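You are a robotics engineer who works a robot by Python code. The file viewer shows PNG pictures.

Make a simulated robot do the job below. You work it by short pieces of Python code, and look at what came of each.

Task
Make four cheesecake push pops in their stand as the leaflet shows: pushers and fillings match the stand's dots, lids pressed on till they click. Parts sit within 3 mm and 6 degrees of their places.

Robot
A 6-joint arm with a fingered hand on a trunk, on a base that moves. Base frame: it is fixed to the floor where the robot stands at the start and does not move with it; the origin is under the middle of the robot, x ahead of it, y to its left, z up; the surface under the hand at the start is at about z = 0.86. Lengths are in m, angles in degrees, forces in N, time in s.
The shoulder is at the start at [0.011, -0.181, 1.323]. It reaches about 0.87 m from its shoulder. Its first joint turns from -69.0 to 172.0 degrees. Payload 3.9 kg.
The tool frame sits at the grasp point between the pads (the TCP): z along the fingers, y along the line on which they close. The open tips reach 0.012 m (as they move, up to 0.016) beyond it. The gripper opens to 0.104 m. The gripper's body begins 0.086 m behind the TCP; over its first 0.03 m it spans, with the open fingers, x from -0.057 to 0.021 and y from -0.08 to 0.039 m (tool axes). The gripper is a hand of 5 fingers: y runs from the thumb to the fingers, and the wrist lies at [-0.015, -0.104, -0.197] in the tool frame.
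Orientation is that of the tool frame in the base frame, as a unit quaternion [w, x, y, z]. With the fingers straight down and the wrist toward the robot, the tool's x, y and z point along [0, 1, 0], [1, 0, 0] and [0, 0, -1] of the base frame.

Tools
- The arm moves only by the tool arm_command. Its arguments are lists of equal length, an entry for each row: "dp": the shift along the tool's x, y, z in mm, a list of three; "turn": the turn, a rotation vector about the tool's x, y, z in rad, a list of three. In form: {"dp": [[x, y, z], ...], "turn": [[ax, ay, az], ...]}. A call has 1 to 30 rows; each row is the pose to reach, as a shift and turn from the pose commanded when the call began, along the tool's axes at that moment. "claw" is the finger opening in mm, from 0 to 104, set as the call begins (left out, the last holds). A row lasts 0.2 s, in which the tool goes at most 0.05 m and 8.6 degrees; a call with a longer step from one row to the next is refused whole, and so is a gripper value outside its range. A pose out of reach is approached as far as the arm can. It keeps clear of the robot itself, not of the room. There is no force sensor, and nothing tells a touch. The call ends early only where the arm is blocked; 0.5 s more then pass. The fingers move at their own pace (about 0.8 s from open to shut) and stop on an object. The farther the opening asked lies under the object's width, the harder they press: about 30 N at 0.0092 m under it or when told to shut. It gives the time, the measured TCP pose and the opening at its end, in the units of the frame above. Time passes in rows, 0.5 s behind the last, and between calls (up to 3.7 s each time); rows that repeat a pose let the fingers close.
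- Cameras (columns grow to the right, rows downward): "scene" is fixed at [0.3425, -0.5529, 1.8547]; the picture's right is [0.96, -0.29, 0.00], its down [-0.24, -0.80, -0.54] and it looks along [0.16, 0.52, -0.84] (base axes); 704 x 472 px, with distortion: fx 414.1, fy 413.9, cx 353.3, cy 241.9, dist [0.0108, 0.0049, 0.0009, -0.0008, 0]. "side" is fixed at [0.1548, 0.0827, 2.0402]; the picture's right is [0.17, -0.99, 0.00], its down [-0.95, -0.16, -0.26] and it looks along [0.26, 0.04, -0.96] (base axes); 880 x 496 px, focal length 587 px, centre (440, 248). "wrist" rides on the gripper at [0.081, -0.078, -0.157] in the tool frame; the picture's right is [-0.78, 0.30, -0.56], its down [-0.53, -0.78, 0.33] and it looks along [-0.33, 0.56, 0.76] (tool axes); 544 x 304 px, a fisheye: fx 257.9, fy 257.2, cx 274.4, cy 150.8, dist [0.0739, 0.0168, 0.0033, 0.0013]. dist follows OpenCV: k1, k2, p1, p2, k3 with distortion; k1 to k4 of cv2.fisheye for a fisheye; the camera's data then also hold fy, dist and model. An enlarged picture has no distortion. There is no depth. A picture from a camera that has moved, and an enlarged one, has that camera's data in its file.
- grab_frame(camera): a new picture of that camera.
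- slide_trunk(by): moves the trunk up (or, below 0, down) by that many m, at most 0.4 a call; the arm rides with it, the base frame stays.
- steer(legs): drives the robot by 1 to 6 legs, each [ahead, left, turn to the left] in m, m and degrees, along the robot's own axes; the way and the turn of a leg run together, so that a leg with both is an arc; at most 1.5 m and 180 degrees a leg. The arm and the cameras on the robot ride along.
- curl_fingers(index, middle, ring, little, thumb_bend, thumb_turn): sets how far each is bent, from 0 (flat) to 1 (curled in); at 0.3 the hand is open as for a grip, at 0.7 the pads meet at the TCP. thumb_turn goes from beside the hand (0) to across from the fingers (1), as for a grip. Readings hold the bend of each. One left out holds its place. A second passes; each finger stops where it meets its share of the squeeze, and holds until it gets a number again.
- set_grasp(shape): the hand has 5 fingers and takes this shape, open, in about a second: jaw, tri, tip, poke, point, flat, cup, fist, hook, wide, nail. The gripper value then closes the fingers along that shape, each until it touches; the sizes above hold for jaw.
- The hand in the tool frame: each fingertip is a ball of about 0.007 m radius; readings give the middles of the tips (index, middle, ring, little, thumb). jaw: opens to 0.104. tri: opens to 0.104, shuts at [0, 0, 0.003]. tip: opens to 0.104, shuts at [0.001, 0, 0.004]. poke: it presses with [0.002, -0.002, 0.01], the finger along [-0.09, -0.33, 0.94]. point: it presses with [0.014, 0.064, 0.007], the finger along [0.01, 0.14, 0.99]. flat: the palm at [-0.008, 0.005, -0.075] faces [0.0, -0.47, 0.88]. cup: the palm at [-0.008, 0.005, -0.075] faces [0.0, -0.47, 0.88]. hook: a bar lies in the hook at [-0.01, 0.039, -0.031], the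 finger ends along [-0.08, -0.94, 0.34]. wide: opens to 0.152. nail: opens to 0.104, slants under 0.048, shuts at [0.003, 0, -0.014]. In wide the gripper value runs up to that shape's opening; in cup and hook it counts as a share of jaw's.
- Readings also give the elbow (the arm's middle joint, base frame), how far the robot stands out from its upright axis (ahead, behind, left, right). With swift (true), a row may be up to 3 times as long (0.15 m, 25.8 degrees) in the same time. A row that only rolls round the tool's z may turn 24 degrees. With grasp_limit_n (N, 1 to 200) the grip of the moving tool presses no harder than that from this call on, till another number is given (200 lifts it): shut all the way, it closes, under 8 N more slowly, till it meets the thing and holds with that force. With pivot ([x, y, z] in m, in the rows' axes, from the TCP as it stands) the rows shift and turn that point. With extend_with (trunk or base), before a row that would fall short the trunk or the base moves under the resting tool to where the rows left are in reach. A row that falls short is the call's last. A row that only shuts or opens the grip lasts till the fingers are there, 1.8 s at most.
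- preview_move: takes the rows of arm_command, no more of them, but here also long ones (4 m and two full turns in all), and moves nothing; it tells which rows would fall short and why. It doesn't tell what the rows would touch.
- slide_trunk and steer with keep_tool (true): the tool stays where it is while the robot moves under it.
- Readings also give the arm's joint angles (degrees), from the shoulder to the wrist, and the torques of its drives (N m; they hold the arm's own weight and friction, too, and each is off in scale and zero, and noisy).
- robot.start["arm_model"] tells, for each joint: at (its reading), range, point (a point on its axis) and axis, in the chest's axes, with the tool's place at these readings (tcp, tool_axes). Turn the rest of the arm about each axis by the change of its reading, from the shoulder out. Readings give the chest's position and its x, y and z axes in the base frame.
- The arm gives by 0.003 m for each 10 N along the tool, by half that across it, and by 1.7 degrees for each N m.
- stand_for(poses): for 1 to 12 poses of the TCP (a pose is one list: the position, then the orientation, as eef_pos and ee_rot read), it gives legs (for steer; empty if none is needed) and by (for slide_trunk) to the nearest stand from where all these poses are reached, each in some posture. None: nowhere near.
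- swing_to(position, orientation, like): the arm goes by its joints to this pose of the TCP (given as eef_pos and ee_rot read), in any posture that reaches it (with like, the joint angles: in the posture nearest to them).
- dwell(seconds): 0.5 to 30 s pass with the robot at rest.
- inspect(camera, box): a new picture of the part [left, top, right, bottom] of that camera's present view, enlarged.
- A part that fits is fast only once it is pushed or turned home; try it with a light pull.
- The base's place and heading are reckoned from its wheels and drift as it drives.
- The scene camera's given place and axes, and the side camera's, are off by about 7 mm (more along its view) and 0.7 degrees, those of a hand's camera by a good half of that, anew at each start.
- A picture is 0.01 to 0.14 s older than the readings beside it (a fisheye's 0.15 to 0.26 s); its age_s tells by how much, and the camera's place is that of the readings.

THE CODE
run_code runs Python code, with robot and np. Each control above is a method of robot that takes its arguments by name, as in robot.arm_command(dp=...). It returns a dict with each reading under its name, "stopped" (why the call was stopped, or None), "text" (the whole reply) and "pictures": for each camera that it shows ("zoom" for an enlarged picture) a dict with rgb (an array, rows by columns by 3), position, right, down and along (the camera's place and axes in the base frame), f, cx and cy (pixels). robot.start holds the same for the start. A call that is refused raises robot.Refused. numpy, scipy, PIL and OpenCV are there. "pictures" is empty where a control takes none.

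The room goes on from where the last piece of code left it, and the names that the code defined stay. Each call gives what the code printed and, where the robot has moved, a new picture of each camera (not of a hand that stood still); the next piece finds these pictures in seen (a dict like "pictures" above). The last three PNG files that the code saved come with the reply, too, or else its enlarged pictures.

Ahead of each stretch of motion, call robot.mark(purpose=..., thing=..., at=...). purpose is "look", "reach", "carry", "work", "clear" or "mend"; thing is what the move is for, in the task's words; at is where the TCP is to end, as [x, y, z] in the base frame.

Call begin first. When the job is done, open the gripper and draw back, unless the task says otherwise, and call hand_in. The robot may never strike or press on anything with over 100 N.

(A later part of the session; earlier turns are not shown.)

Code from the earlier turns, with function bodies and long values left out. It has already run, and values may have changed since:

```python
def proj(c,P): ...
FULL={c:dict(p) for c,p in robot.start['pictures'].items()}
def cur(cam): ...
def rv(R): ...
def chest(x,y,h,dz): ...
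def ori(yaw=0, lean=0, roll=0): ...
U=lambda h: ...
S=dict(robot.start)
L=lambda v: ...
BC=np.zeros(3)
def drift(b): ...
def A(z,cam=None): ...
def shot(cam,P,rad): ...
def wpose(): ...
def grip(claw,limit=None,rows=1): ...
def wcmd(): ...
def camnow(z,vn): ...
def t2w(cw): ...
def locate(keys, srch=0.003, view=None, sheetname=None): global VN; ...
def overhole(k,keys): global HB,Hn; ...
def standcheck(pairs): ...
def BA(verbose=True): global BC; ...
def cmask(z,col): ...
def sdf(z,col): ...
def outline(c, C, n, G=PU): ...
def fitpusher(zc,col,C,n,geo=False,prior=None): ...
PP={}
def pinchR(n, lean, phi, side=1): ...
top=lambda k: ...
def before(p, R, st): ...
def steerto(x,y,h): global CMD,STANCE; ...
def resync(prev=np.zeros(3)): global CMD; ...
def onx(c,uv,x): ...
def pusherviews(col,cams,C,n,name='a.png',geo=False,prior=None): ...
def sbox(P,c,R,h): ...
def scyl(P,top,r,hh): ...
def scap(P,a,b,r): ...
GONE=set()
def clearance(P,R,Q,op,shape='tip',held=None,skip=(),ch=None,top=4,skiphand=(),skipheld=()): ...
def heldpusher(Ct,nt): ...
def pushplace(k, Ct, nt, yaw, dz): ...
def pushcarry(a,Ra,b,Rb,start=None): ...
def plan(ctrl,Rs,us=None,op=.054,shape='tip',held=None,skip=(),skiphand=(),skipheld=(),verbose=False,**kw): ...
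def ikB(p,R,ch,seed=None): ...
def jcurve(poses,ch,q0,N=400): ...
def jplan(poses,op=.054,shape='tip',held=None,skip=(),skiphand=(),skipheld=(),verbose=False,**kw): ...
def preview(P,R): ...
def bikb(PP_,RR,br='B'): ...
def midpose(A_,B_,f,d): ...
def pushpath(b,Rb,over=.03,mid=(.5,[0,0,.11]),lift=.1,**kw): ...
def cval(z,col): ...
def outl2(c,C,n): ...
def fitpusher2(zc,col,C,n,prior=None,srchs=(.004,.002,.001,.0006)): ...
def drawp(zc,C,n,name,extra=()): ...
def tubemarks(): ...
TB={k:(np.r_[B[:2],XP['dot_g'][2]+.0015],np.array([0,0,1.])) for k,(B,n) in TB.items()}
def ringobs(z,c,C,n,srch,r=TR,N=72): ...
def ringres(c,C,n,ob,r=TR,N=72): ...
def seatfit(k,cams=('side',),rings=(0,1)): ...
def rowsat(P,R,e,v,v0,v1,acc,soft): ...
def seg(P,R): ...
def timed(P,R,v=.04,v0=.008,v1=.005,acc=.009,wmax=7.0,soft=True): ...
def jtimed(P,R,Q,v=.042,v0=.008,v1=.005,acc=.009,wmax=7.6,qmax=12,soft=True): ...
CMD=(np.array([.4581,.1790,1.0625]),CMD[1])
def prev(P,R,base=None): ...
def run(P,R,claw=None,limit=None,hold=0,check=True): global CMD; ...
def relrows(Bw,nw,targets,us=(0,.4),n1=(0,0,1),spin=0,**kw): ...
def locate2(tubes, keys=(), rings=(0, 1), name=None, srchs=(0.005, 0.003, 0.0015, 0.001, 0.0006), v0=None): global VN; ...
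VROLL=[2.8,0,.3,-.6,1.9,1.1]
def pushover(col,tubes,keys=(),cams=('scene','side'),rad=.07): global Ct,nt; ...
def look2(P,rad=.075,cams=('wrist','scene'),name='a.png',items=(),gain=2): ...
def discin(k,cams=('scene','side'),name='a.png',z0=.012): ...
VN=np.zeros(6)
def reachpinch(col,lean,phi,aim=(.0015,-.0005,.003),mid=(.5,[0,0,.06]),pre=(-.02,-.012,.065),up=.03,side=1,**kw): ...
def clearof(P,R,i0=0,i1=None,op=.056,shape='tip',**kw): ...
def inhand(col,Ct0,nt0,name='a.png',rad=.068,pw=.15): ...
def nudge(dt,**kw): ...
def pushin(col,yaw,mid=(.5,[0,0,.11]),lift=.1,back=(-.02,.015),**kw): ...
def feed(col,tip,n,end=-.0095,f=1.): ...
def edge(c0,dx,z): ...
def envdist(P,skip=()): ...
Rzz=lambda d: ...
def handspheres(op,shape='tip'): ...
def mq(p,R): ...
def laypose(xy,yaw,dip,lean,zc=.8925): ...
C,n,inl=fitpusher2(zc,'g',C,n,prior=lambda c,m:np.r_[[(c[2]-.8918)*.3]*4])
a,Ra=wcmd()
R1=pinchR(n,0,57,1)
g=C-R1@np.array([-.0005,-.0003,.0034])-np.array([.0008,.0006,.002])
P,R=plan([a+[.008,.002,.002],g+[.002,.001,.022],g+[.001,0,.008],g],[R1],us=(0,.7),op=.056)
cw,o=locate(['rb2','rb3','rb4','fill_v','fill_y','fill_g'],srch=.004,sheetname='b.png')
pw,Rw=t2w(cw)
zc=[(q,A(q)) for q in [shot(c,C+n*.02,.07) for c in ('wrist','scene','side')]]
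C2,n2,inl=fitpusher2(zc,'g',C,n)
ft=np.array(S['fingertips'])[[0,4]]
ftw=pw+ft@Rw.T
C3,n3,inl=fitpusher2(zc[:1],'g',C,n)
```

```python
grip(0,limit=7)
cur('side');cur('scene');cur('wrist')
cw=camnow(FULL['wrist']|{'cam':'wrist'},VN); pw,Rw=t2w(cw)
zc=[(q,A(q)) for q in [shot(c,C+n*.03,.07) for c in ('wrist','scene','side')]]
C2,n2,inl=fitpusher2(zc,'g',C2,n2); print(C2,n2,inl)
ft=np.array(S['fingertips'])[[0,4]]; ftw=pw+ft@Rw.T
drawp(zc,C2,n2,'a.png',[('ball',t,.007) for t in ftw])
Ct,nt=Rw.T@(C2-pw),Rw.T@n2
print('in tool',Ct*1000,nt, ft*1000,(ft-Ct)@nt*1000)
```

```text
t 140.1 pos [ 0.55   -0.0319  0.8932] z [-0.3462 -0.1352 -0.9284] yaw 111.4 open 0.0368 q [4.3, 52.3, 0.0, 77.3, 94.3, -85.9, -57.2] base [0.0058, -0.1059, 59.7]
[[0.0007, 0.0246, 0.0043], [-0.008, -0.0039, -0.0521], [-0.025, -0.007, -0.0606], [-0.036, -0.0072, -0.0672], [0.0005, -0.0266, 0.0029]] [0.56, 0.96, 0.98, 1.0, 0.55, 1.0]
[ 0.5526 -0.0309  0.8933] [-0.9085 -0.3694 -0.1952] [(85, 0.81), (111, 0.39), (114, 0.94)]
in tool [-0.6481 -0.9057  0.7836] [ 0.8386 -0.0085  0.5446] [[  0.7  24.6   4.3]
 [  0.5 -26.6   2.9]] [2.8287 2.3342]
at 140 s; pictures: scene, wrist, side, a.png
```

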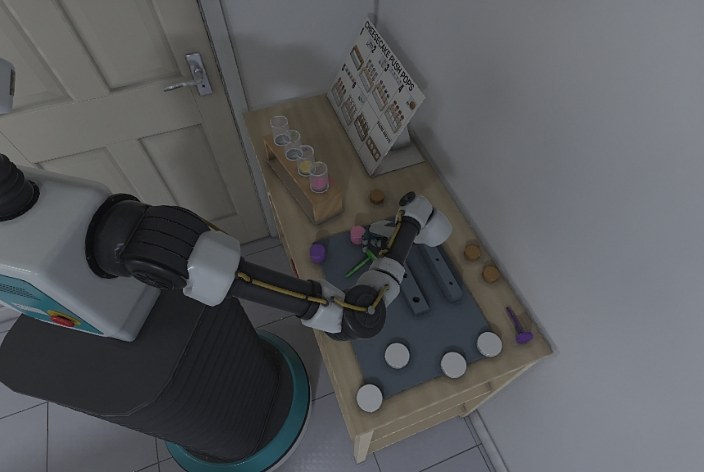

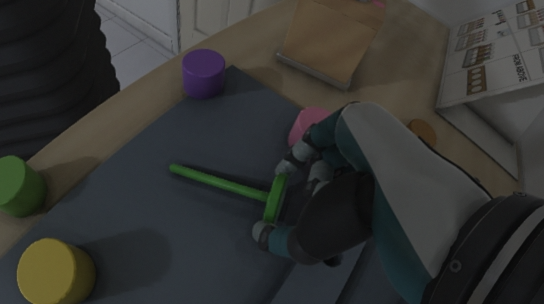

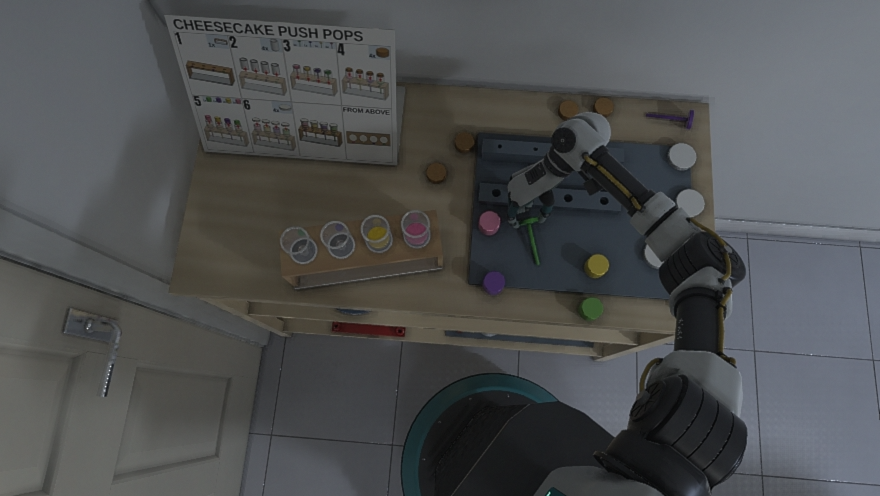

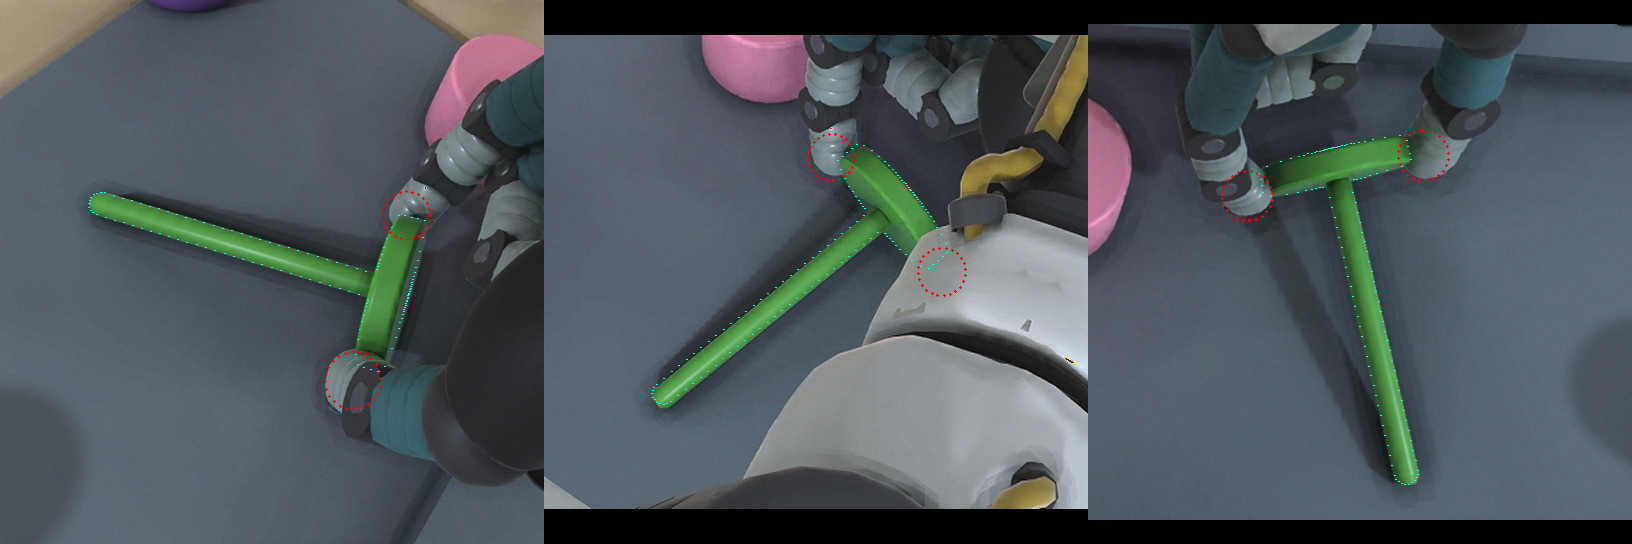

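```python
for yaw in (140,145,150,155):
    print('yaw',yaw)
    try: P,R,b=pushin('g',yaw,mid=(.5,[0,0,.11]),wmax=8.35,v=.045)
    except Exception as e: print(e)
```

```text
yaw 140
rows 22 margin 8.4 step 10.6 end [ 24. -14. 103.  19. -70. -98.]
  clear [(-14, 'held', 'tube p', 'row 9', 'sph 2'), (-12, 'held', 'tube y', 'row 10', 'sph 2'), (-6, 'held', 'tube v', 'row 12', 'sph 3'), (-5, 'hand', 'tube p', 'row 7', 'sph 1')]
tip near the tube (r, z mm): [(336, -7), (294, 0), (251, 9), (208, 20), (163, 34), (119, 49), (77, 66), (38, 88), (5, 97), (0, 64), (0, 40), (0, 24), (0, 17), (0, 15), (0, 15), (0, 15)]
(False, "would fall short: row 15, 16, 17, 18, 19, 20, 21, 22, 23, 24 (row 15: the arm would meet the robot's body; short by 0.006 m and 1.0 degrees; another posture of the arm reaches the last pose; with extend_with the robot looks for a place from which the rows are in reach)")
yaw 145
rows 22 margin 12.1 step 9.8 end [  25.  -10.  102.   26.  -73. -101.]
  clear [(-16, 'held', 'tube p', 'row 9', 'sph 2'), (-10, 'held', 'tube y', 'row 11', 'sph 3'), (-2, 'held', 'tube v', 'row 12', 'sph 3'), (-1, 'hand', 'tube p', 'row 7', 'sph 0')]
tip near the tube (r, z mm): [(339, 0), (299, 7), (257, 16), (213, 27), (169, 40), (124, 54), (80, 69), (40, 89), (5, 97), (0, 64), (0, 40), (0, 24), (0, 17), (0, 15), (0, 15), (0, 15)]
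(True, 'every row is in reach')
yaw 150
rows 22 margin 15.6 step 9.0 end [  26.   -7.  101.   33.  -75. -103.]
  clear [(-17, 'held', 'tube p', 'row 9', 'sph 2'), (-14, 'held', 'tube y', 'row 11', 'sph 3'), (0, 'held', 'tube v', 'row 12', 'sph 3'), (1, 'hand', 'tube p', 'row 7', 'sph 0')]
tip near the tube (r, z mm): [(340, 6), (301, 15), (260, 24), (218, 34), (175, 46), (130, 58), (85, 72), (43, 90), (5, 98), (0, 65), (0, 40), (0, 24), (0, 17), (0, 15), (0, 15), (0, 15)]
(True, 'every row is in reach')
yaw 155
rows 22 margin 19.0 step 8.3 end [  27.   -4.  100.   39.  -77. -106.]
  clear [(-16, 'held', 'tube p', 'row 9', 'sph 2'), (-9, 'held', 'tube y', 'row 11', 'sph 3'), (3, 'held', 'tube v', 'row 12', 'sph 3'), (6, 'hand', 'tube p', 'row 7', 'sph 0')]
tip near the tube (r, z mm): [(340, 13), (302, 22), (263, 31), (222, 41), (179, 52), (135, 62), (89, 75), (45, 91), (5, 99), (0, 65), (0, 40), (0, 24), (0, 17), (0, 15), (0, 15), (0, 15)]
(True, 'every row is in reach')
at 140 s; pictures: scene, wrist, side
```

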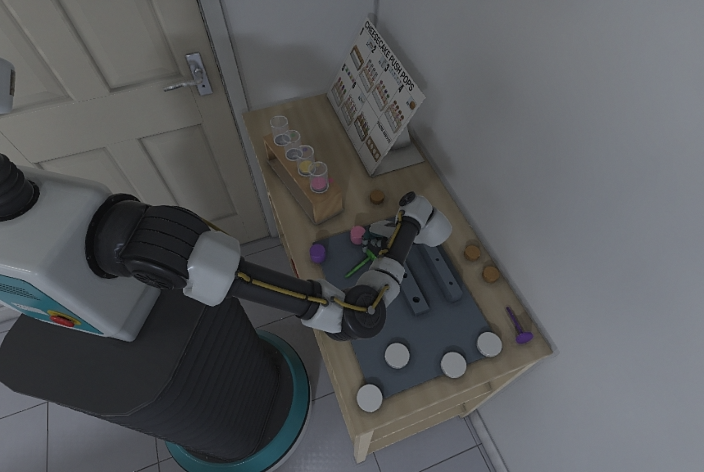

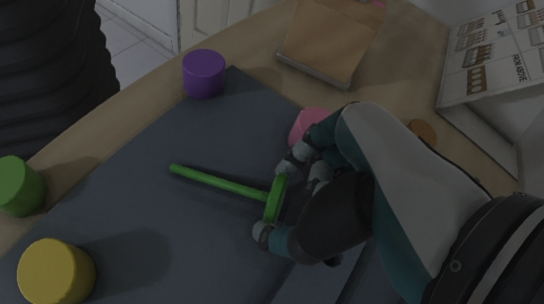

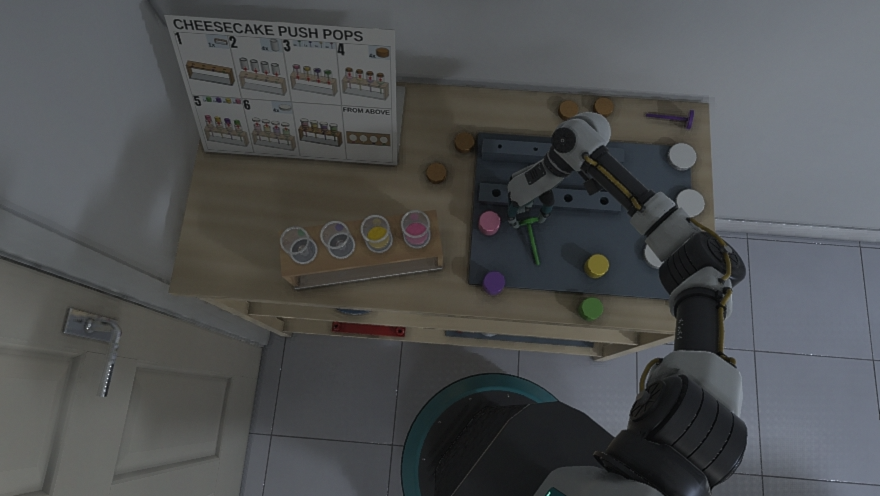

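```python
def pushin2(col,yaw,mid=(.5,[0,0,.11]),lift=.1,back=(-.02,.015),over=.1,**kw):
    b,Rb=pushplace(col,Ct,nt,yaw,.036); a,Ra=wcmd(); A_=(a+[back[0],back[1],lift],Ra); B_=(b+U(over)+[.006,-.012,0],Rb)
    M_=midpose(A_,B_,*mid)
    P,R=jplan([(a+[-.003,0,.035],Ra),A_,M_,B_,(b+U(.07),Rb),(b+U(.035),Rb),(b,Rb)],op=.04,held=heldpusher(Ct,nt),skip=('pu'+col,),skipheld=('table','tray','tube '+col),**kw)
    Rz,t=drift(BC); T=(P+R@(Ct+nt*.0919))@Rz.T+t-TB[col][0]; print('mid',M_[0],'tip near the tube (r, z mm):',[(int(1000*np.hypot(x[0],x[1])),int(1000*x[2])) for x in T[-16:]])
    return P,R,b
for lift,mid in ((.16,(.45,[0,0,.10])),(.18,(.5,[0.0,0,.09])),(.14,(.4,[0.0,0,.13])),(.2,(.5,[0.0,0,.07]))):
    print(lift,mid)
    try: P,R,b=pushin2('g',150,mid=mid,lift=lift,back=(-.01,.02),over=.11,wmax=8.35,v=.045)
    except Exception as e: print(e)
```

```text
0.16 (0.45, [0, 0, 0.1])
rows 24 margin 15.7 step 8.9 end [  26.   -7.  101.   33.  -75. -103.]
  clear [(-14, 'held', 'tube p', 'row 11', 'sph 3'), (-11, 'held', 'tube y', 'row 12', 'sph 3'), (13, 'held', 'tube v', 'row 13', 'sph 3'), (17, 'held', 'stand', 'row 23', 'sph 3')]
mid [0.5069 0.1597 1.1104] tip near the tube (r, z mm): [(323, 47), (285, 47), (245, 49), (202, 54), (157, 61), (113, 71), (71, 86), (31, 103), (2, 93), (0, 62), (0, 39), (0, 24), (0, 17), (0, 15), (0, 15), (0, 15)]
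0.18 (0.5, [0.0, 0, 0.09])
rows 24 margin 15.6 step 9.1 end [  26.   -7.  101.   33.  -75. -103.]
  clear [(-19, 'held', 'tube p', 'row 11', 'sph 3'), (-9, 'held', 'tube y', 'row 12', 'sph 3'), (14, 'held', 'tube v', 'row 14', 'sph 3'), (17, 'held', 'stand', 'row 23', 'sph 3')]
mid [0.5047 0.1782 1.1127] tip near the tube (r, z mm): [(333, 46), (295, 46), (253, 48), (209, 53), (163, 61), (118, 71), (75, 86), (34, 103), (3, 96), (0, 63), (0, 39), (0, 24), (0, 17), (0, 15), (0, 15), (0, 15)]
0.14 (0.4, [0.0, 0, 0.13])
rows 23 margin 15.6 step 9.6 end [  26.   -7.  101.   33.  -75. -103.]
  clear [(-7, 'held', 'tube p', 'row 10', 'sph 3'), (1, 'held', 'tube y', 'row 11', 'sph 3'), (14, 'held', 'tube v', 'row 13', 'sph 3'), (17, 'held', 'stand', 'row 22', 'sph 3')]
mid [0.5089 0.1414 1.1276] tip near the tube (r, z mm): [(336, 61), (300, 63), (260, 64), (218, 65), (173, 68), (126, 74), (81, 85), (38, 101), (4, 98), (0, 65), (0, 40), (0, 24), (0, 17), (0, 15), (0, 15), (0, 15)]
0.2 (0.5, [0.0, 0, 0.07])
rows 24 margin 15.6 step 8.9 end [  26.   -7.  101.   33.  -75. -103.]
  clear [(-28, 'held', 'tube p', 'row 11', 'sph 3'), (-6, 'held', 'tube y', 'row 13', 'sph 3'), (7, 'held', 'tube v', 'row 14', 'sph 3'), (17, 'held', 'stand', 'row 23', 'sph 3')]
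mid [0.5091 0.173  1.0988] tip near the tube (r, z mm): [(344, 45), (305, 39), (261, 38), (215, 42), (169, 50), (123, 62), (80, 78), (39, 98), (4, 99), (0, 66), (0, 40), (0, 24), (0, 17), (0, 15), (0, 15), (0, 15)]
at 140 s; pictures: none, as the robot has not moved
```

```python
for lift,mid in ((.14,(.4,[0.0,0,.175])),(.14,(.42,[0.02,0,.165])),(.13,(.45,[0.03,0,.165]))):
    print(lift,mid)
    try: P,R,b=pushin2('g',150,mid=mid,lift=lift,back=(-.005,.02),over=.11,wmax=8.35,v=.045); print(prev(np.r_[P,[P[-1]-U(.014),P[-1]-U(.029)]],np.r_[R,[R[-1]]*2]))
    except Exception as e: print(e)
```

```text
0.14 (0.4, [0.0, 0, 0.175])
rows 23 margin 15.6 step 10.8 end [  26.   -7.  101.   33.  -75. -103.]
  clear [(17, 'held', 'stand', 'row 22', 'sph 3'), (19, 'hand', 'fill_p', 'row 0', 'sph 1'), (21, 'hand', 'tray', 'row 0', 'sph 0'), (25, 'held', 'tube y', 'row 12', 'sph 3')]
mid [0.5103 0.1436 1.1727] tip near the tube (r, z mm): [(341, 89), (305, 97), (267, 99), (225, 99), (181, 98), (134, 96), (86, 99), (41, 107), (4, 100), (0, 66), (0, 41), (0, 24), (0, 17), (0, 15), (0, 15), (0, 15)]
(True, 'every row is in reach')
0.14 (0.42, [0.02, 0, 0.165])
rows 23 margin 15.6 step 10.3 end [  26.   -7.  101.   33.  -75. -103.]
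  clear [(17, 'held', 'stand', 'row 22', 'sph 3'), (18, 'held', 'tube p', 'row 10', 'sph 3'), (19, 'hand', 'fill_p', 'row 0', 'sph 1'), (19, 'held', 'tube y', 'row 12', 'sph 3')]
mid [0.5277 0.1529 1.1645] tip near the tube (r, z mm): [(340, 80), (304, 87), (265, 90), (222, 90), (177, 90), (130, 90), (83, 95), (38, 105), (4, 98), (0, 65), (0, 40), (0, 24), (0, 17), (0, 15), (0, 15), (0, 15)]
(True, 'every row is in reach')
0.13 (0.45, [0.03, 0, 0.165])
rows 23 margin 15.6 step 10.2 end [  26.   -7.  101.   33.  -75. -103.]
  clear [(17, 'held', 'stand', 'row 22', 'sph 3'), (17, 'held', 'tube p', 'row 10', 'sph 3'), (19, 'hand', 'fill_p', 'row 0', 'sph 1'), (20, 'hand', 'tray', 'row 0', 'sph 0')]
mid [0.5319 0.169  1.1637] tip near the tube (r, z mm): [(334, 70), (298, 80), (259, 86), (217, 89), (172, 91), (126, 92), (80, 96), (36, 107), (3, 96), (0, 64), (0, 39), (0, 24), (0, 17), (0, 15), (0, 15), (0, 15)]
(True, 'every row is in reach')
at 140 s; pictures: scene, wrist, side
```

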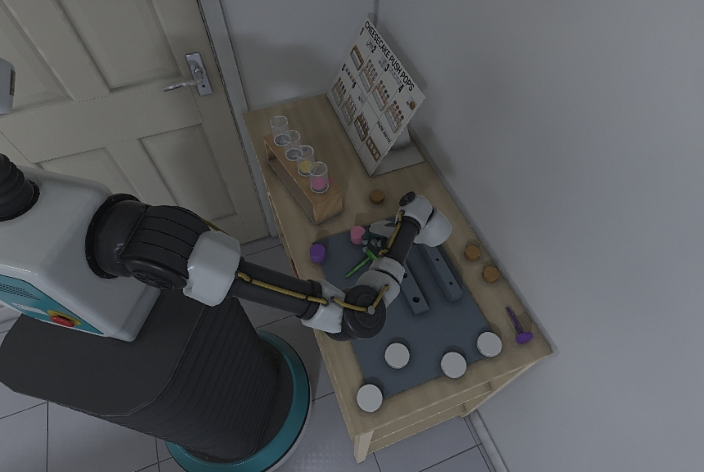

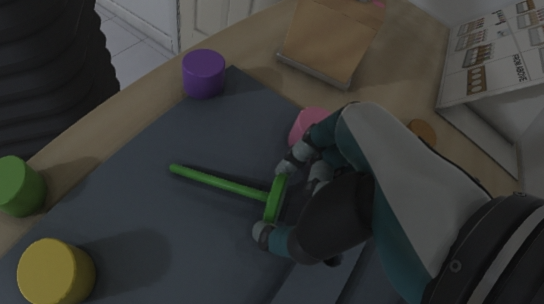

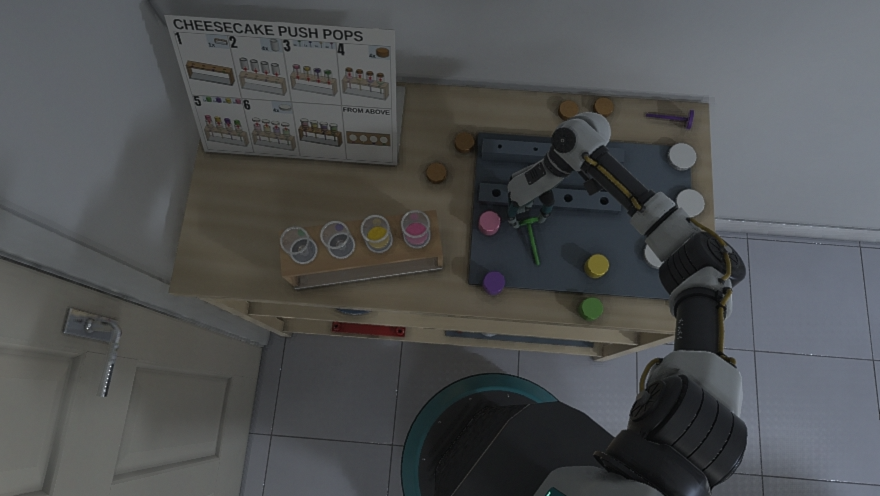

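```python
P,R,b=pushin2('g',150,mid=(.4,[0.0,0,.175]),lift=.14,back=(-.005,.02),over=.11,wmax=8.35,v=.045)
robot.mark(purpose='carry',thing='green pusher',at=L(b))
run(P,R)
GONE.add('pug') if isinstance(GONE,set) else GONE.append('pug')
cur('side');cur('scene')
C,n,tip=pushover('g',['g','v','y'],cams=('scene','side'))
```

```text
rows 23 margin 15.6 step 10.8 end [  26.   -7.  101.   33.  -75. -103.]
  clear [(17, 'held', 'stand', 'row 22', 'sph 3'), (19, 'hand', 'fill_p', 'row 0', 'sph 1'), (21, 'hand', 'tray', 'row 0', 'sph 0'), (25, 'held', 'tube y', 'row 12', 'sph 3')]
mid [0.5103 0.1436 1.1727] tip near the tube (r, z mm): [(341, 89), (305, 97), (267, 99), (225, 99), (181, 98), (134, 96), (86, 99), (41, 107), (4, 100), (0, 66), (0, 41), (0, 24), (0, 17), (0, 15), (0, 15), (0, 15)]
rows 23 margin 15.6 step 10.8 every row is in reach
off mm [-0.1388 -0.1775  0.2491] deg [-0.3647  0.247  -0.1805]
t 144.8 pos [0.3977 0.3864 1.079 ] z [ 0.4175  0.7225 -0.5511] yaw 149.6 open 0.0365 q [26.1, -6.9, 0.0, 101.9, 32.3, -75.9, -102.3] base [0.0058, -0.1059, 59.7]
rings [0.56, 0.9, 0.53, 0.17, 0.32] [] shift [ 3.2  1.7  1.6 -0.2 -0.   1.2]
in tool [-1.4375 -0.2254  1.5359] [ 0.8227 -0.0063  0.5684] [(113, 0.92), (103, 0.38), (31, 0.87)]
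disc-tube [  1.4053   3.4534 112.0285] tip-tube [ 1.9021  5.3871 20.1502] tilt [0.3097 1.2056]
at 145 s; pictures: scene, wrist, side, b.png, a.png
```

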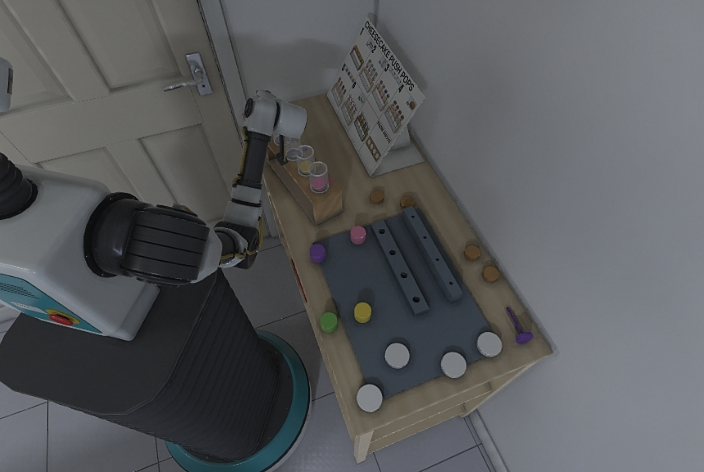

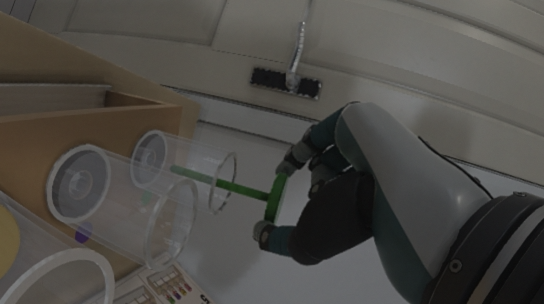

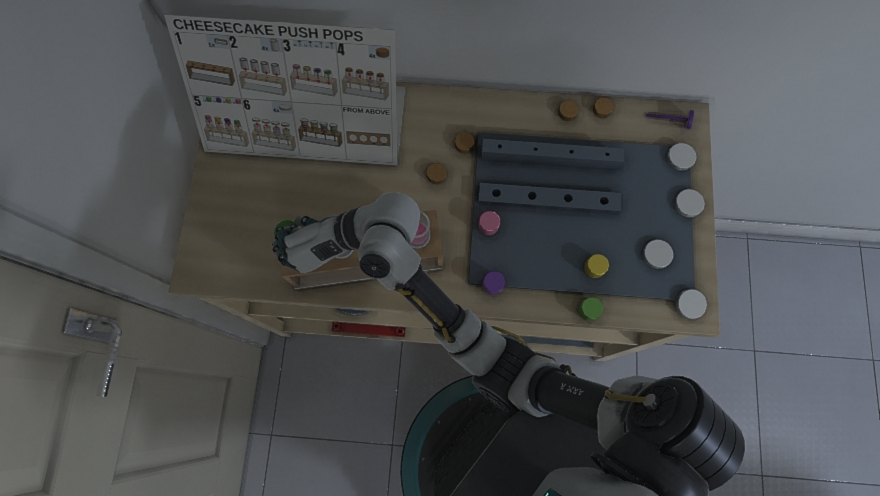

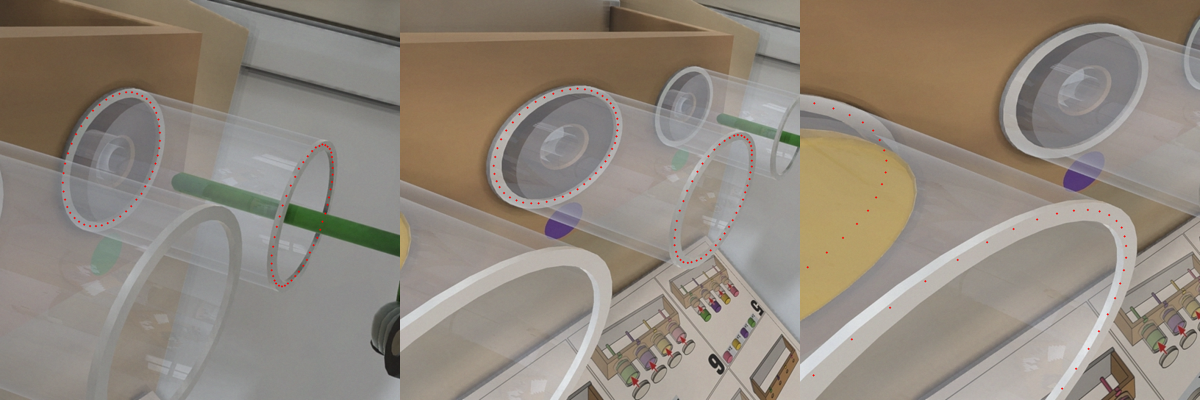

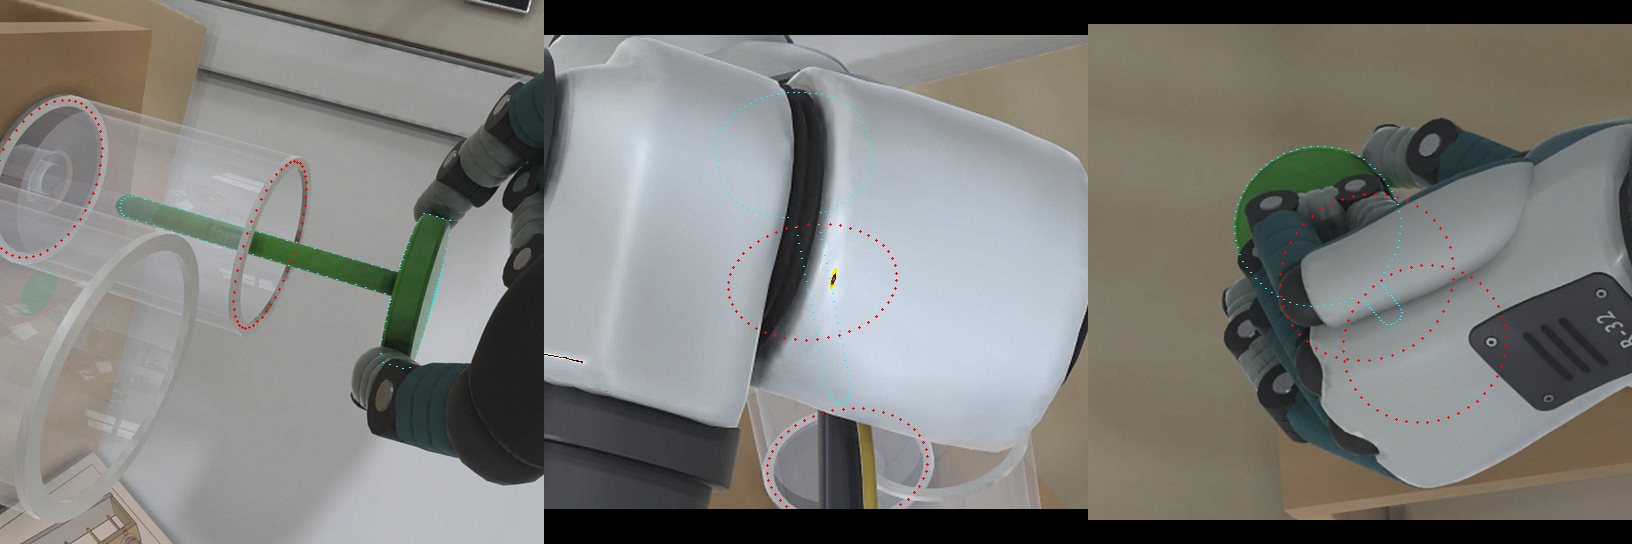

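```python
Ct1,nt1=Ct.copy(),nt.copy()
Ct,nt=np.array([-.00065,-.0009,.0008]),np.array([0.8386,-0.0085,0.5446])
C,n,tip=pushover('g',['g','v'],cams=('side',))
# wrist-only view: what does the picture say when the in-hand pose is as on the mat
z=shot('wrist',(C+tip)/2,.06); cw=A(z); pw,Rw=t2w(cw)
for nm,(c_,n_) in dict(mat=(np.array([-.00065,-.0009,.0008]),np.array([0.8386,-0.0085,0.5446])),now=(Ct,nt)).items():
    print(nm,np.round(proj(cw,np.array([pw+Rw@c_,pw+Rw@(c_+n_*.0919)])),1), (pw+Rw@(c_+n_*.0919)-TB['g'][0])*1000)
print(cw['position'],np.array(S['fingertips'])[[0,4]]*1000)
```

```text
rings [0.56, 0.92, 0.5] [] shift [ 3.2  1.7  1.6 -0.1  0.1  1.2]
in tool [-1.4305 -0.2583  1.5159] [ 0.8232 -0.0051  0.5677] [(116, 0.92), (31, 0.87)]
disc-tube [  1.4266   3.4016 112.0495] tip-tube [ 1.7843  5.3328 20.1705] tilt [0.223 1.204]
mat [[461.  305.6]
 [ 96.2 195.5]] [ 0.8138  1.7479 19.8964]
now [[462.8 305.3]
 [103.9 200.3]] [ 1.7864  5.3236 20.1788]
[0.3793 0.1965 1.0995] [[  0.7  24.6   4.3]
 [  0.5 -26.6   2.9]]
at 145 s; pictures: b.png, a.png
```

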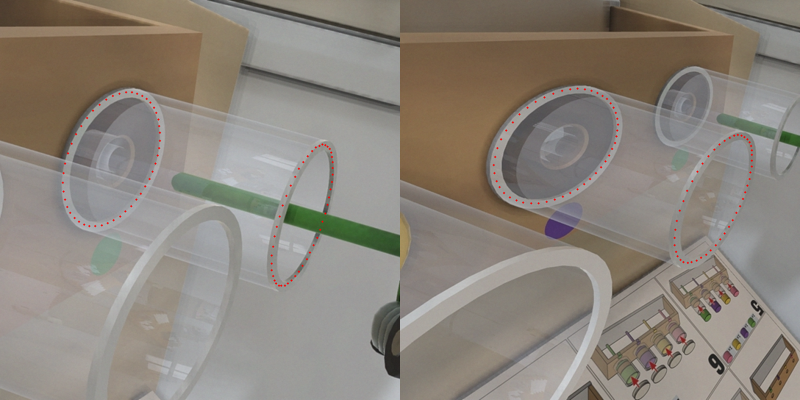

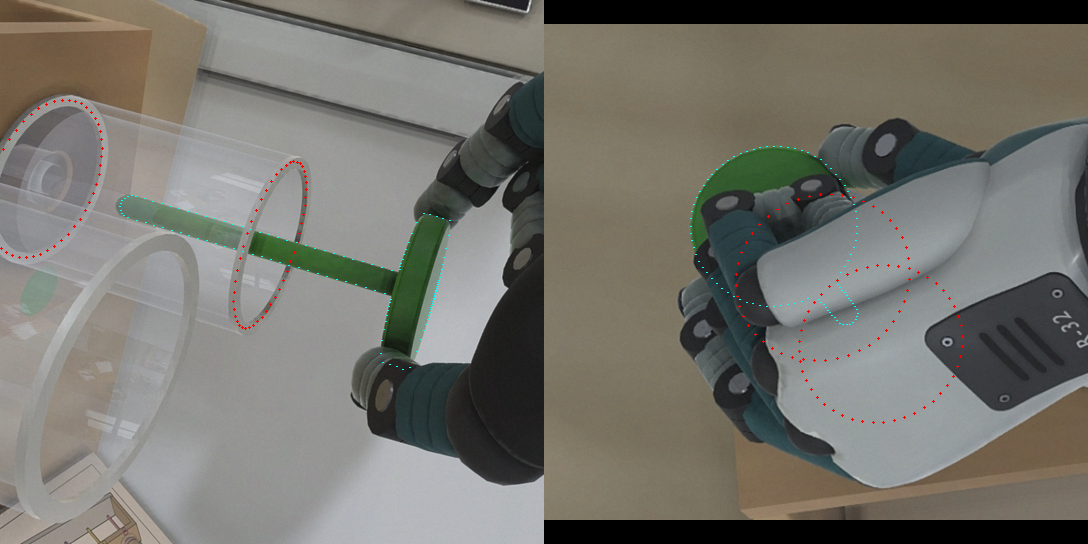

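```python
robot.mark(purpose='carry',thing='green pusher',at=L(wcmd()[0]-U(.028)))
feed('g',tip,n,end=-.0075)
cur('side');cur('scene')
C,n,tip=pushover('g',['g','v'],cams=('side',))
```

```text
rows 9 margin 16.6 step 0.7 every row is in reach
off mm [0.0173 0.1208 0.0066] deg [ 0.0988  0.4796 -0.1367]
t 147.1 pos [0.3964 0.3832 1.0512] z [ 0.4124  0.7157 -0.5637] yaw 149.7 open 0.0365 q [24.2, -6.6, 0.0, 99.9, 33.1, -73.3, -104.2] base [0.0058, -0.1059, 59.7]
rings [0.42, 0.83] [] shift [ 2.1  0.1  2.6 -0.2  1.5  0.8]
in tool [-0.5735  0.0085  2.9991] [ 0.8603 -0.0352  0.5085] [(99, 0.91), (31, 0.94)]
disc-tube [ 0.5067  1.7839 81.9767] tip-tube [-0.5211 -4.2938 -9.7163] tilt [-0.6408 -3.7892]
at 147 s; pictures: scene, wrist, side, b.png, a.png
```

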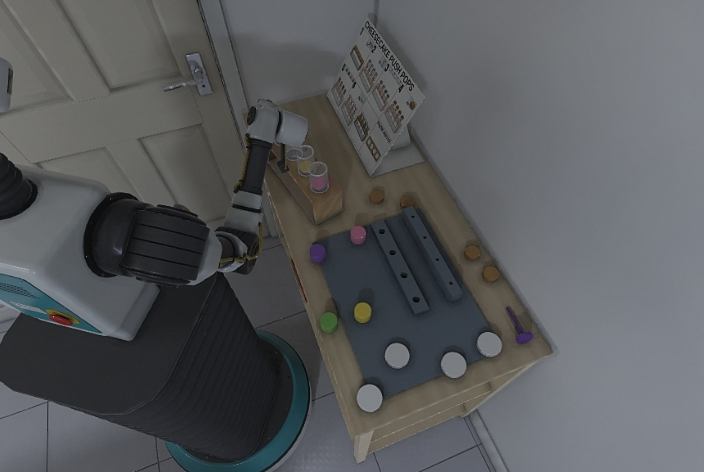

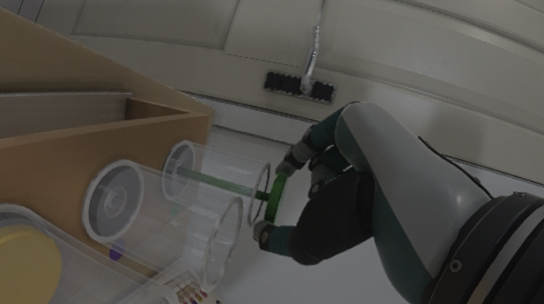

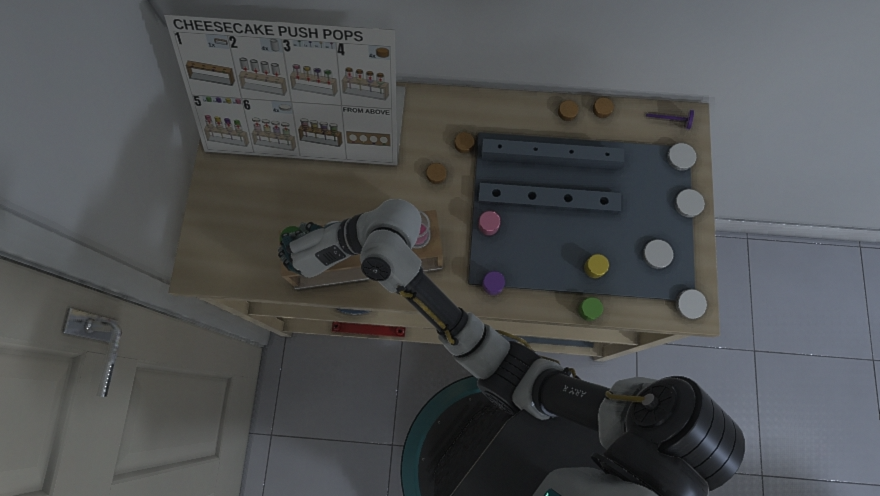

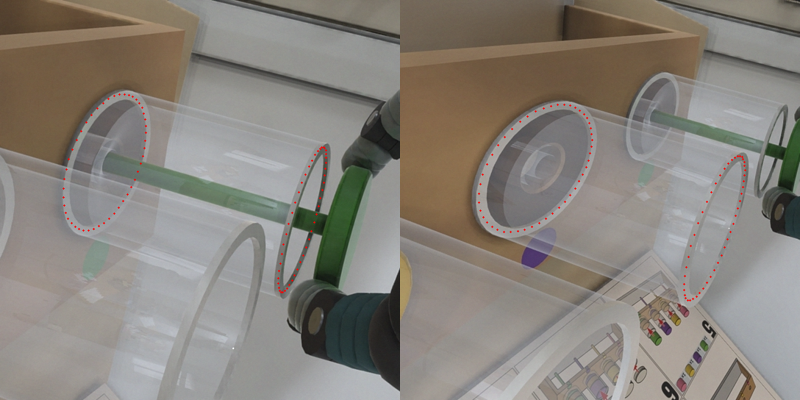

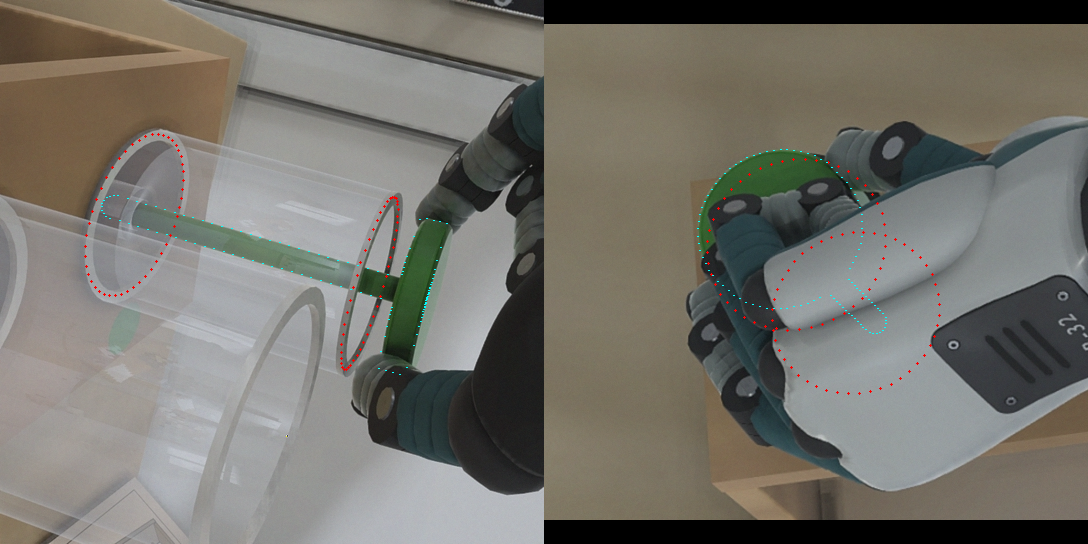

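```python
d=np.array([-.0004,-.0013,0])
run(np.array([CMD[0]+d*.7,CMD[0]+d]),np.array([CMD[1]]*2))
robot.mark(purpose='clear',thing='green pusher',at=L(wcmd()[0]))
grip(54)
cur('side');cur('scene');cur('wrist')
look2(TB['g'][0]+U(.035),.075,cams=('wrist','scene','side'))
```

```text
rows 2 margin 16.9 step 0.1 every row is in reach
off mm [-0.7827  1.4208  1.3066] deg [ 0.1761  0.3455 -0.1131]
t 147.7 pos [0.3952 0.3832 1.0525] z [ 0.4134  0.7166 -0.5618] yaw 149.7 open 0.0365 q [24.0, -6.7, 0.0, 100.3, 33.0, -73.4, -104.1] base [0.0058, -0.1059, 59.7]
t 149.1 pos [0.3965 0.3826 1.0522] z [ 0.4127  0.7162 -0.5628] yaw 149.7 open 0.0547 q [24.0, -6.6, 0.0, 100.2, 33.0, -73.4, -104.1] base [0.0058, -0.1059, 59.7]
[[0.0, 0.0337, 0.0036], [-0.0096, -0.0031, -0.0473], [-0.0251, -0.0068, -0.0569], [-0.0361, -0.0085, -0.0634], [0.0003, -0.0348, 0.0033]] [0.48, 0.93, 0.96, 0.98, 0.49, 1.0]
at 149 s; pictures: scene, wrist, side, a.png
```

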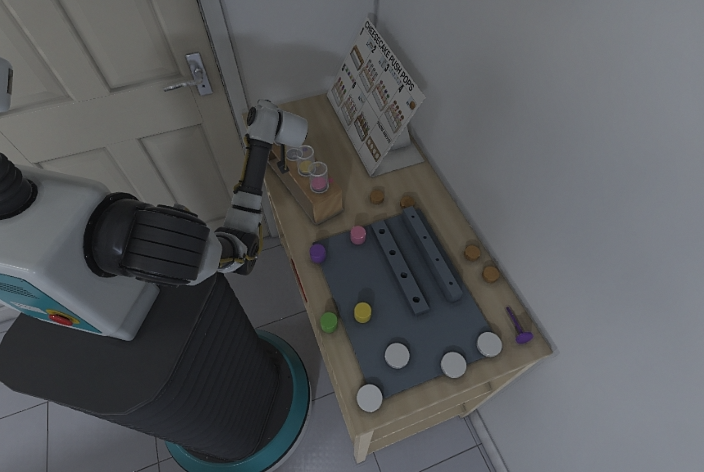

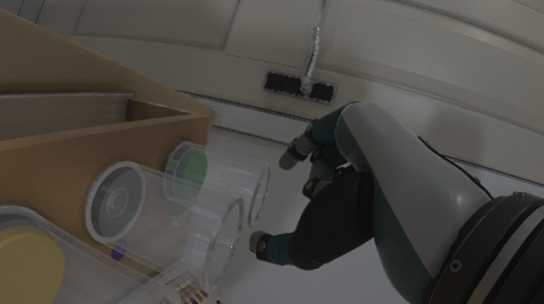

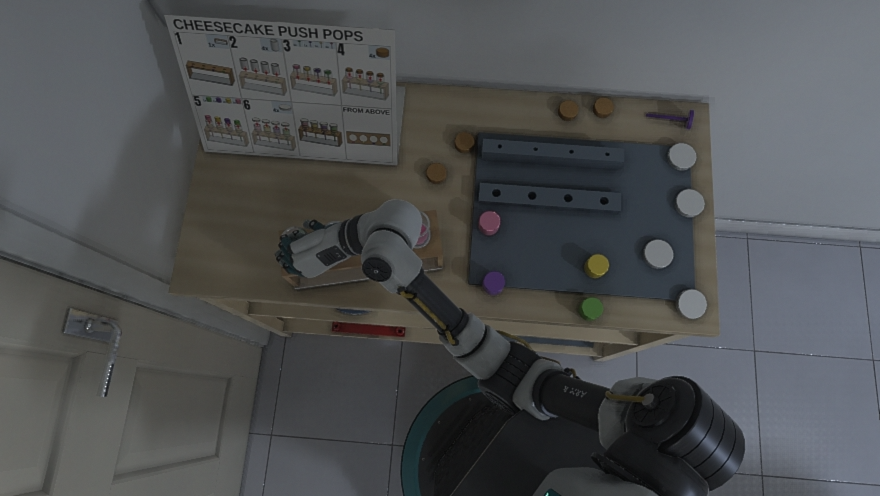

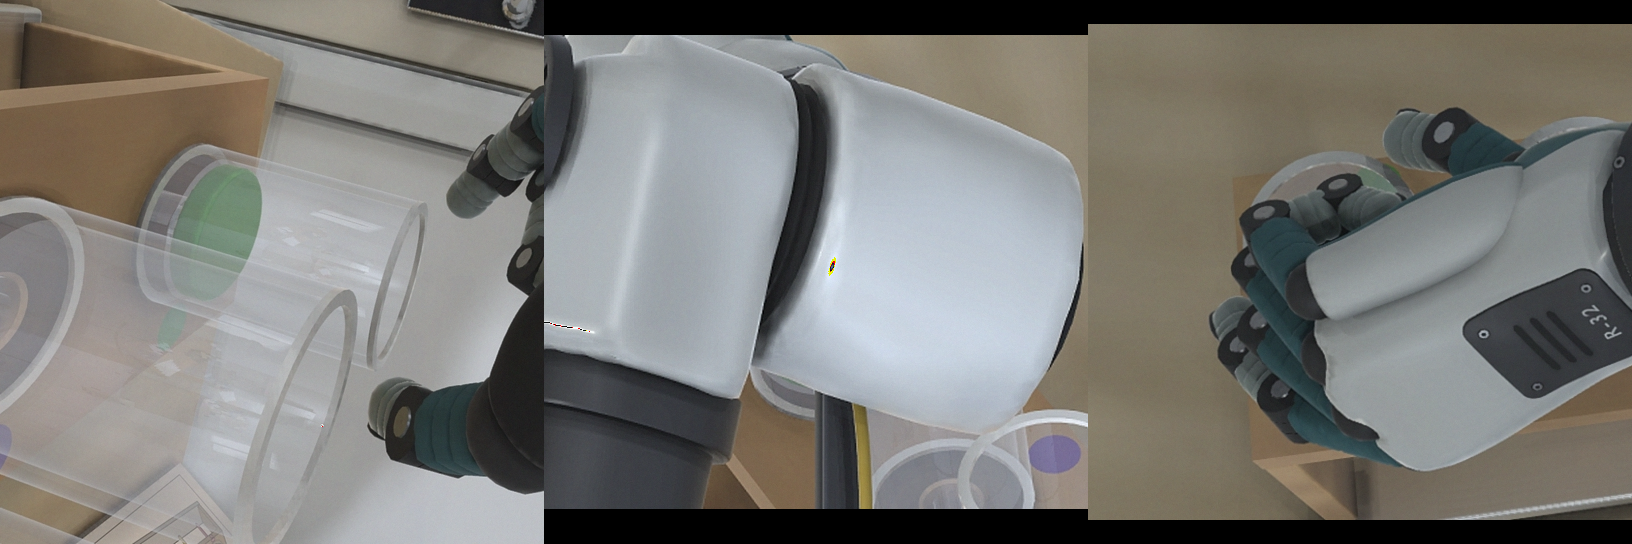

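```python
def scan3(stands,items):
    PP_=[];RR=[];idx=[]
    OS={k:np.array([ori(*o) if isinstance(o,tuple) else o for o in v[1]]) for k,v in items.items()}
    for si,st in enumerate(stands):
        c,Rz=chest(*st)
        for ki,(k,(P,os,up)) in enumerate(items.items()):
            if np.linalg.norm(P-c-Rz@[.04,-.178,0])>.88: continue
            for oi,R in enumerate(Rz.T@OS[k]):
                PP_+=[Rz.T@(P-c),Rz.T@(P+up-c)]; RR+=[R,R]; idx.append((si,ki,oi))
    q,m,pt=bikb(np.array(PP_),np.array(RR),'B'); idx=np.array(idx)
    m=np.minimum(m,85-q[:,1]); m=np.minimum(m,-q[:,5]-5); m=np.minimum(m,2*(q[:,1]+.45*q[:,0]-1)); m=m.reshape(-1,2).min(1)
    M=np.full((len(stands),len(items)),-99.); O=np.zeros(M.shape,int)
    for (a,b,c),v in zip(idx,m):
        if v>M[a,b]: M[a,b]=v; O[a,b]=c
    return M,O
import time
Cv,nv=PP['v']
pv=[(l,57) for l in (-5,0,6,12,18)]
yawsv=(110,120,130,140,150,160)
Ct0,nt0=np.array([-.0006,-.0005,.002]),np.array([np.sin(np.radians(57)),0,np.cos(np.radians(57))])
items={'pv':(Cv,[pinchR(nv,l,p,1) for l,p in pv],U(.05)),
       'tv':(TB['v'][0]+U(.082),[pushplace('v',Ct0,nt0,y,.01)[1] for y in yawsv],U(.11))}
stands=[(x,y,h,dz) for x in (-.02,.01,.04) for y in (-.11,-.15,-.19,-.23) for h in (44,50,56,60) for dz in (.03,0,-.04)]
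t0=time.time(); M,O=scan3(stands,items); print(time.time()-t0)
for i in np.argsort(-M.min(1))[:25]: print(stands[i],np.round(M[i]),pv[O[i,0]],yawsv[O[i,1]])
```

```text
3.540987968444824
(-0.02, -0.23, 56, 0) [17. 20.] (12, 57) 160
(-0.02, -0.15, 50, -0.04) [16. 18.] (18, 57) 160
(0.01, -0.23, 60, 0.03) [16. 21.] (0, 57) 160
(0.01, -0.23, 56, 0.03) [19. 16.] (6, 57) 160
(0.01, -0.23, 56, 0) [19. 16.] (-5, 57) 160
(-0.02, -0.23, 56, -0.04) [16. 20.] (6, 57) 160
(-0.02, -0.19, 50, -0.04) [22. 15.] (12, 57) 160
(0.01, -0.19, 56, 0.03) [15. 19.] (6, 57) 160
(0.01, -0.19, 56, 0) [14. 19.] (0, 57) 160
(-0.02, -0.23, 50, 0) [16. 13.] (18, 57) 160
(-0.02, -0.23, 50, -0.04) [25. 13.] (12, 57) 160
(0.01, -0.15, 50, -0.04) [17. 13.] (0, 57) 160
(-0.02, -0.19, 56, -0.04) [13. 23.] (6, 57) 160
(0.04, -0.23, 56, 0.03) [18. 12.] (-5, 57) 160
(0.01, -0.23, 56, -0.04) [12. 16.] (-5, 57) 160
(0.01, -0.11, 50, -0.04) [12. 15.] (6, 57) 160
(0.01, -0.23, 60, 0) [11. 21.] (-5, 57) 160
(0.01, -0.15, 50, 0) [16. 11.] (12, 57) 160
(0.01, -0.19, 50, -0.04) [20. 11.] (0, 57) 160
(0.01, -0.19, 50, 0) [24. 11.] (6, 57) 160
(0.04, -0.15, 56, 0.03) [11. 11.] (-5, 57) 160
(0.01, -0.19, 50, 0.03) [16. 11.] (12, 57) 160
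(0.04, -0.19, 56, 0.03) [14. 10.] (-5, 57) 160
(-0.02, -0.23, 60, -0.04) [10. 25.] (0, 57) 160
(0.01, -0.23, 50, 0.03) [17.  9.] (12, 57) 160
at 149 s; pictures: none, as the robot has not moved
```

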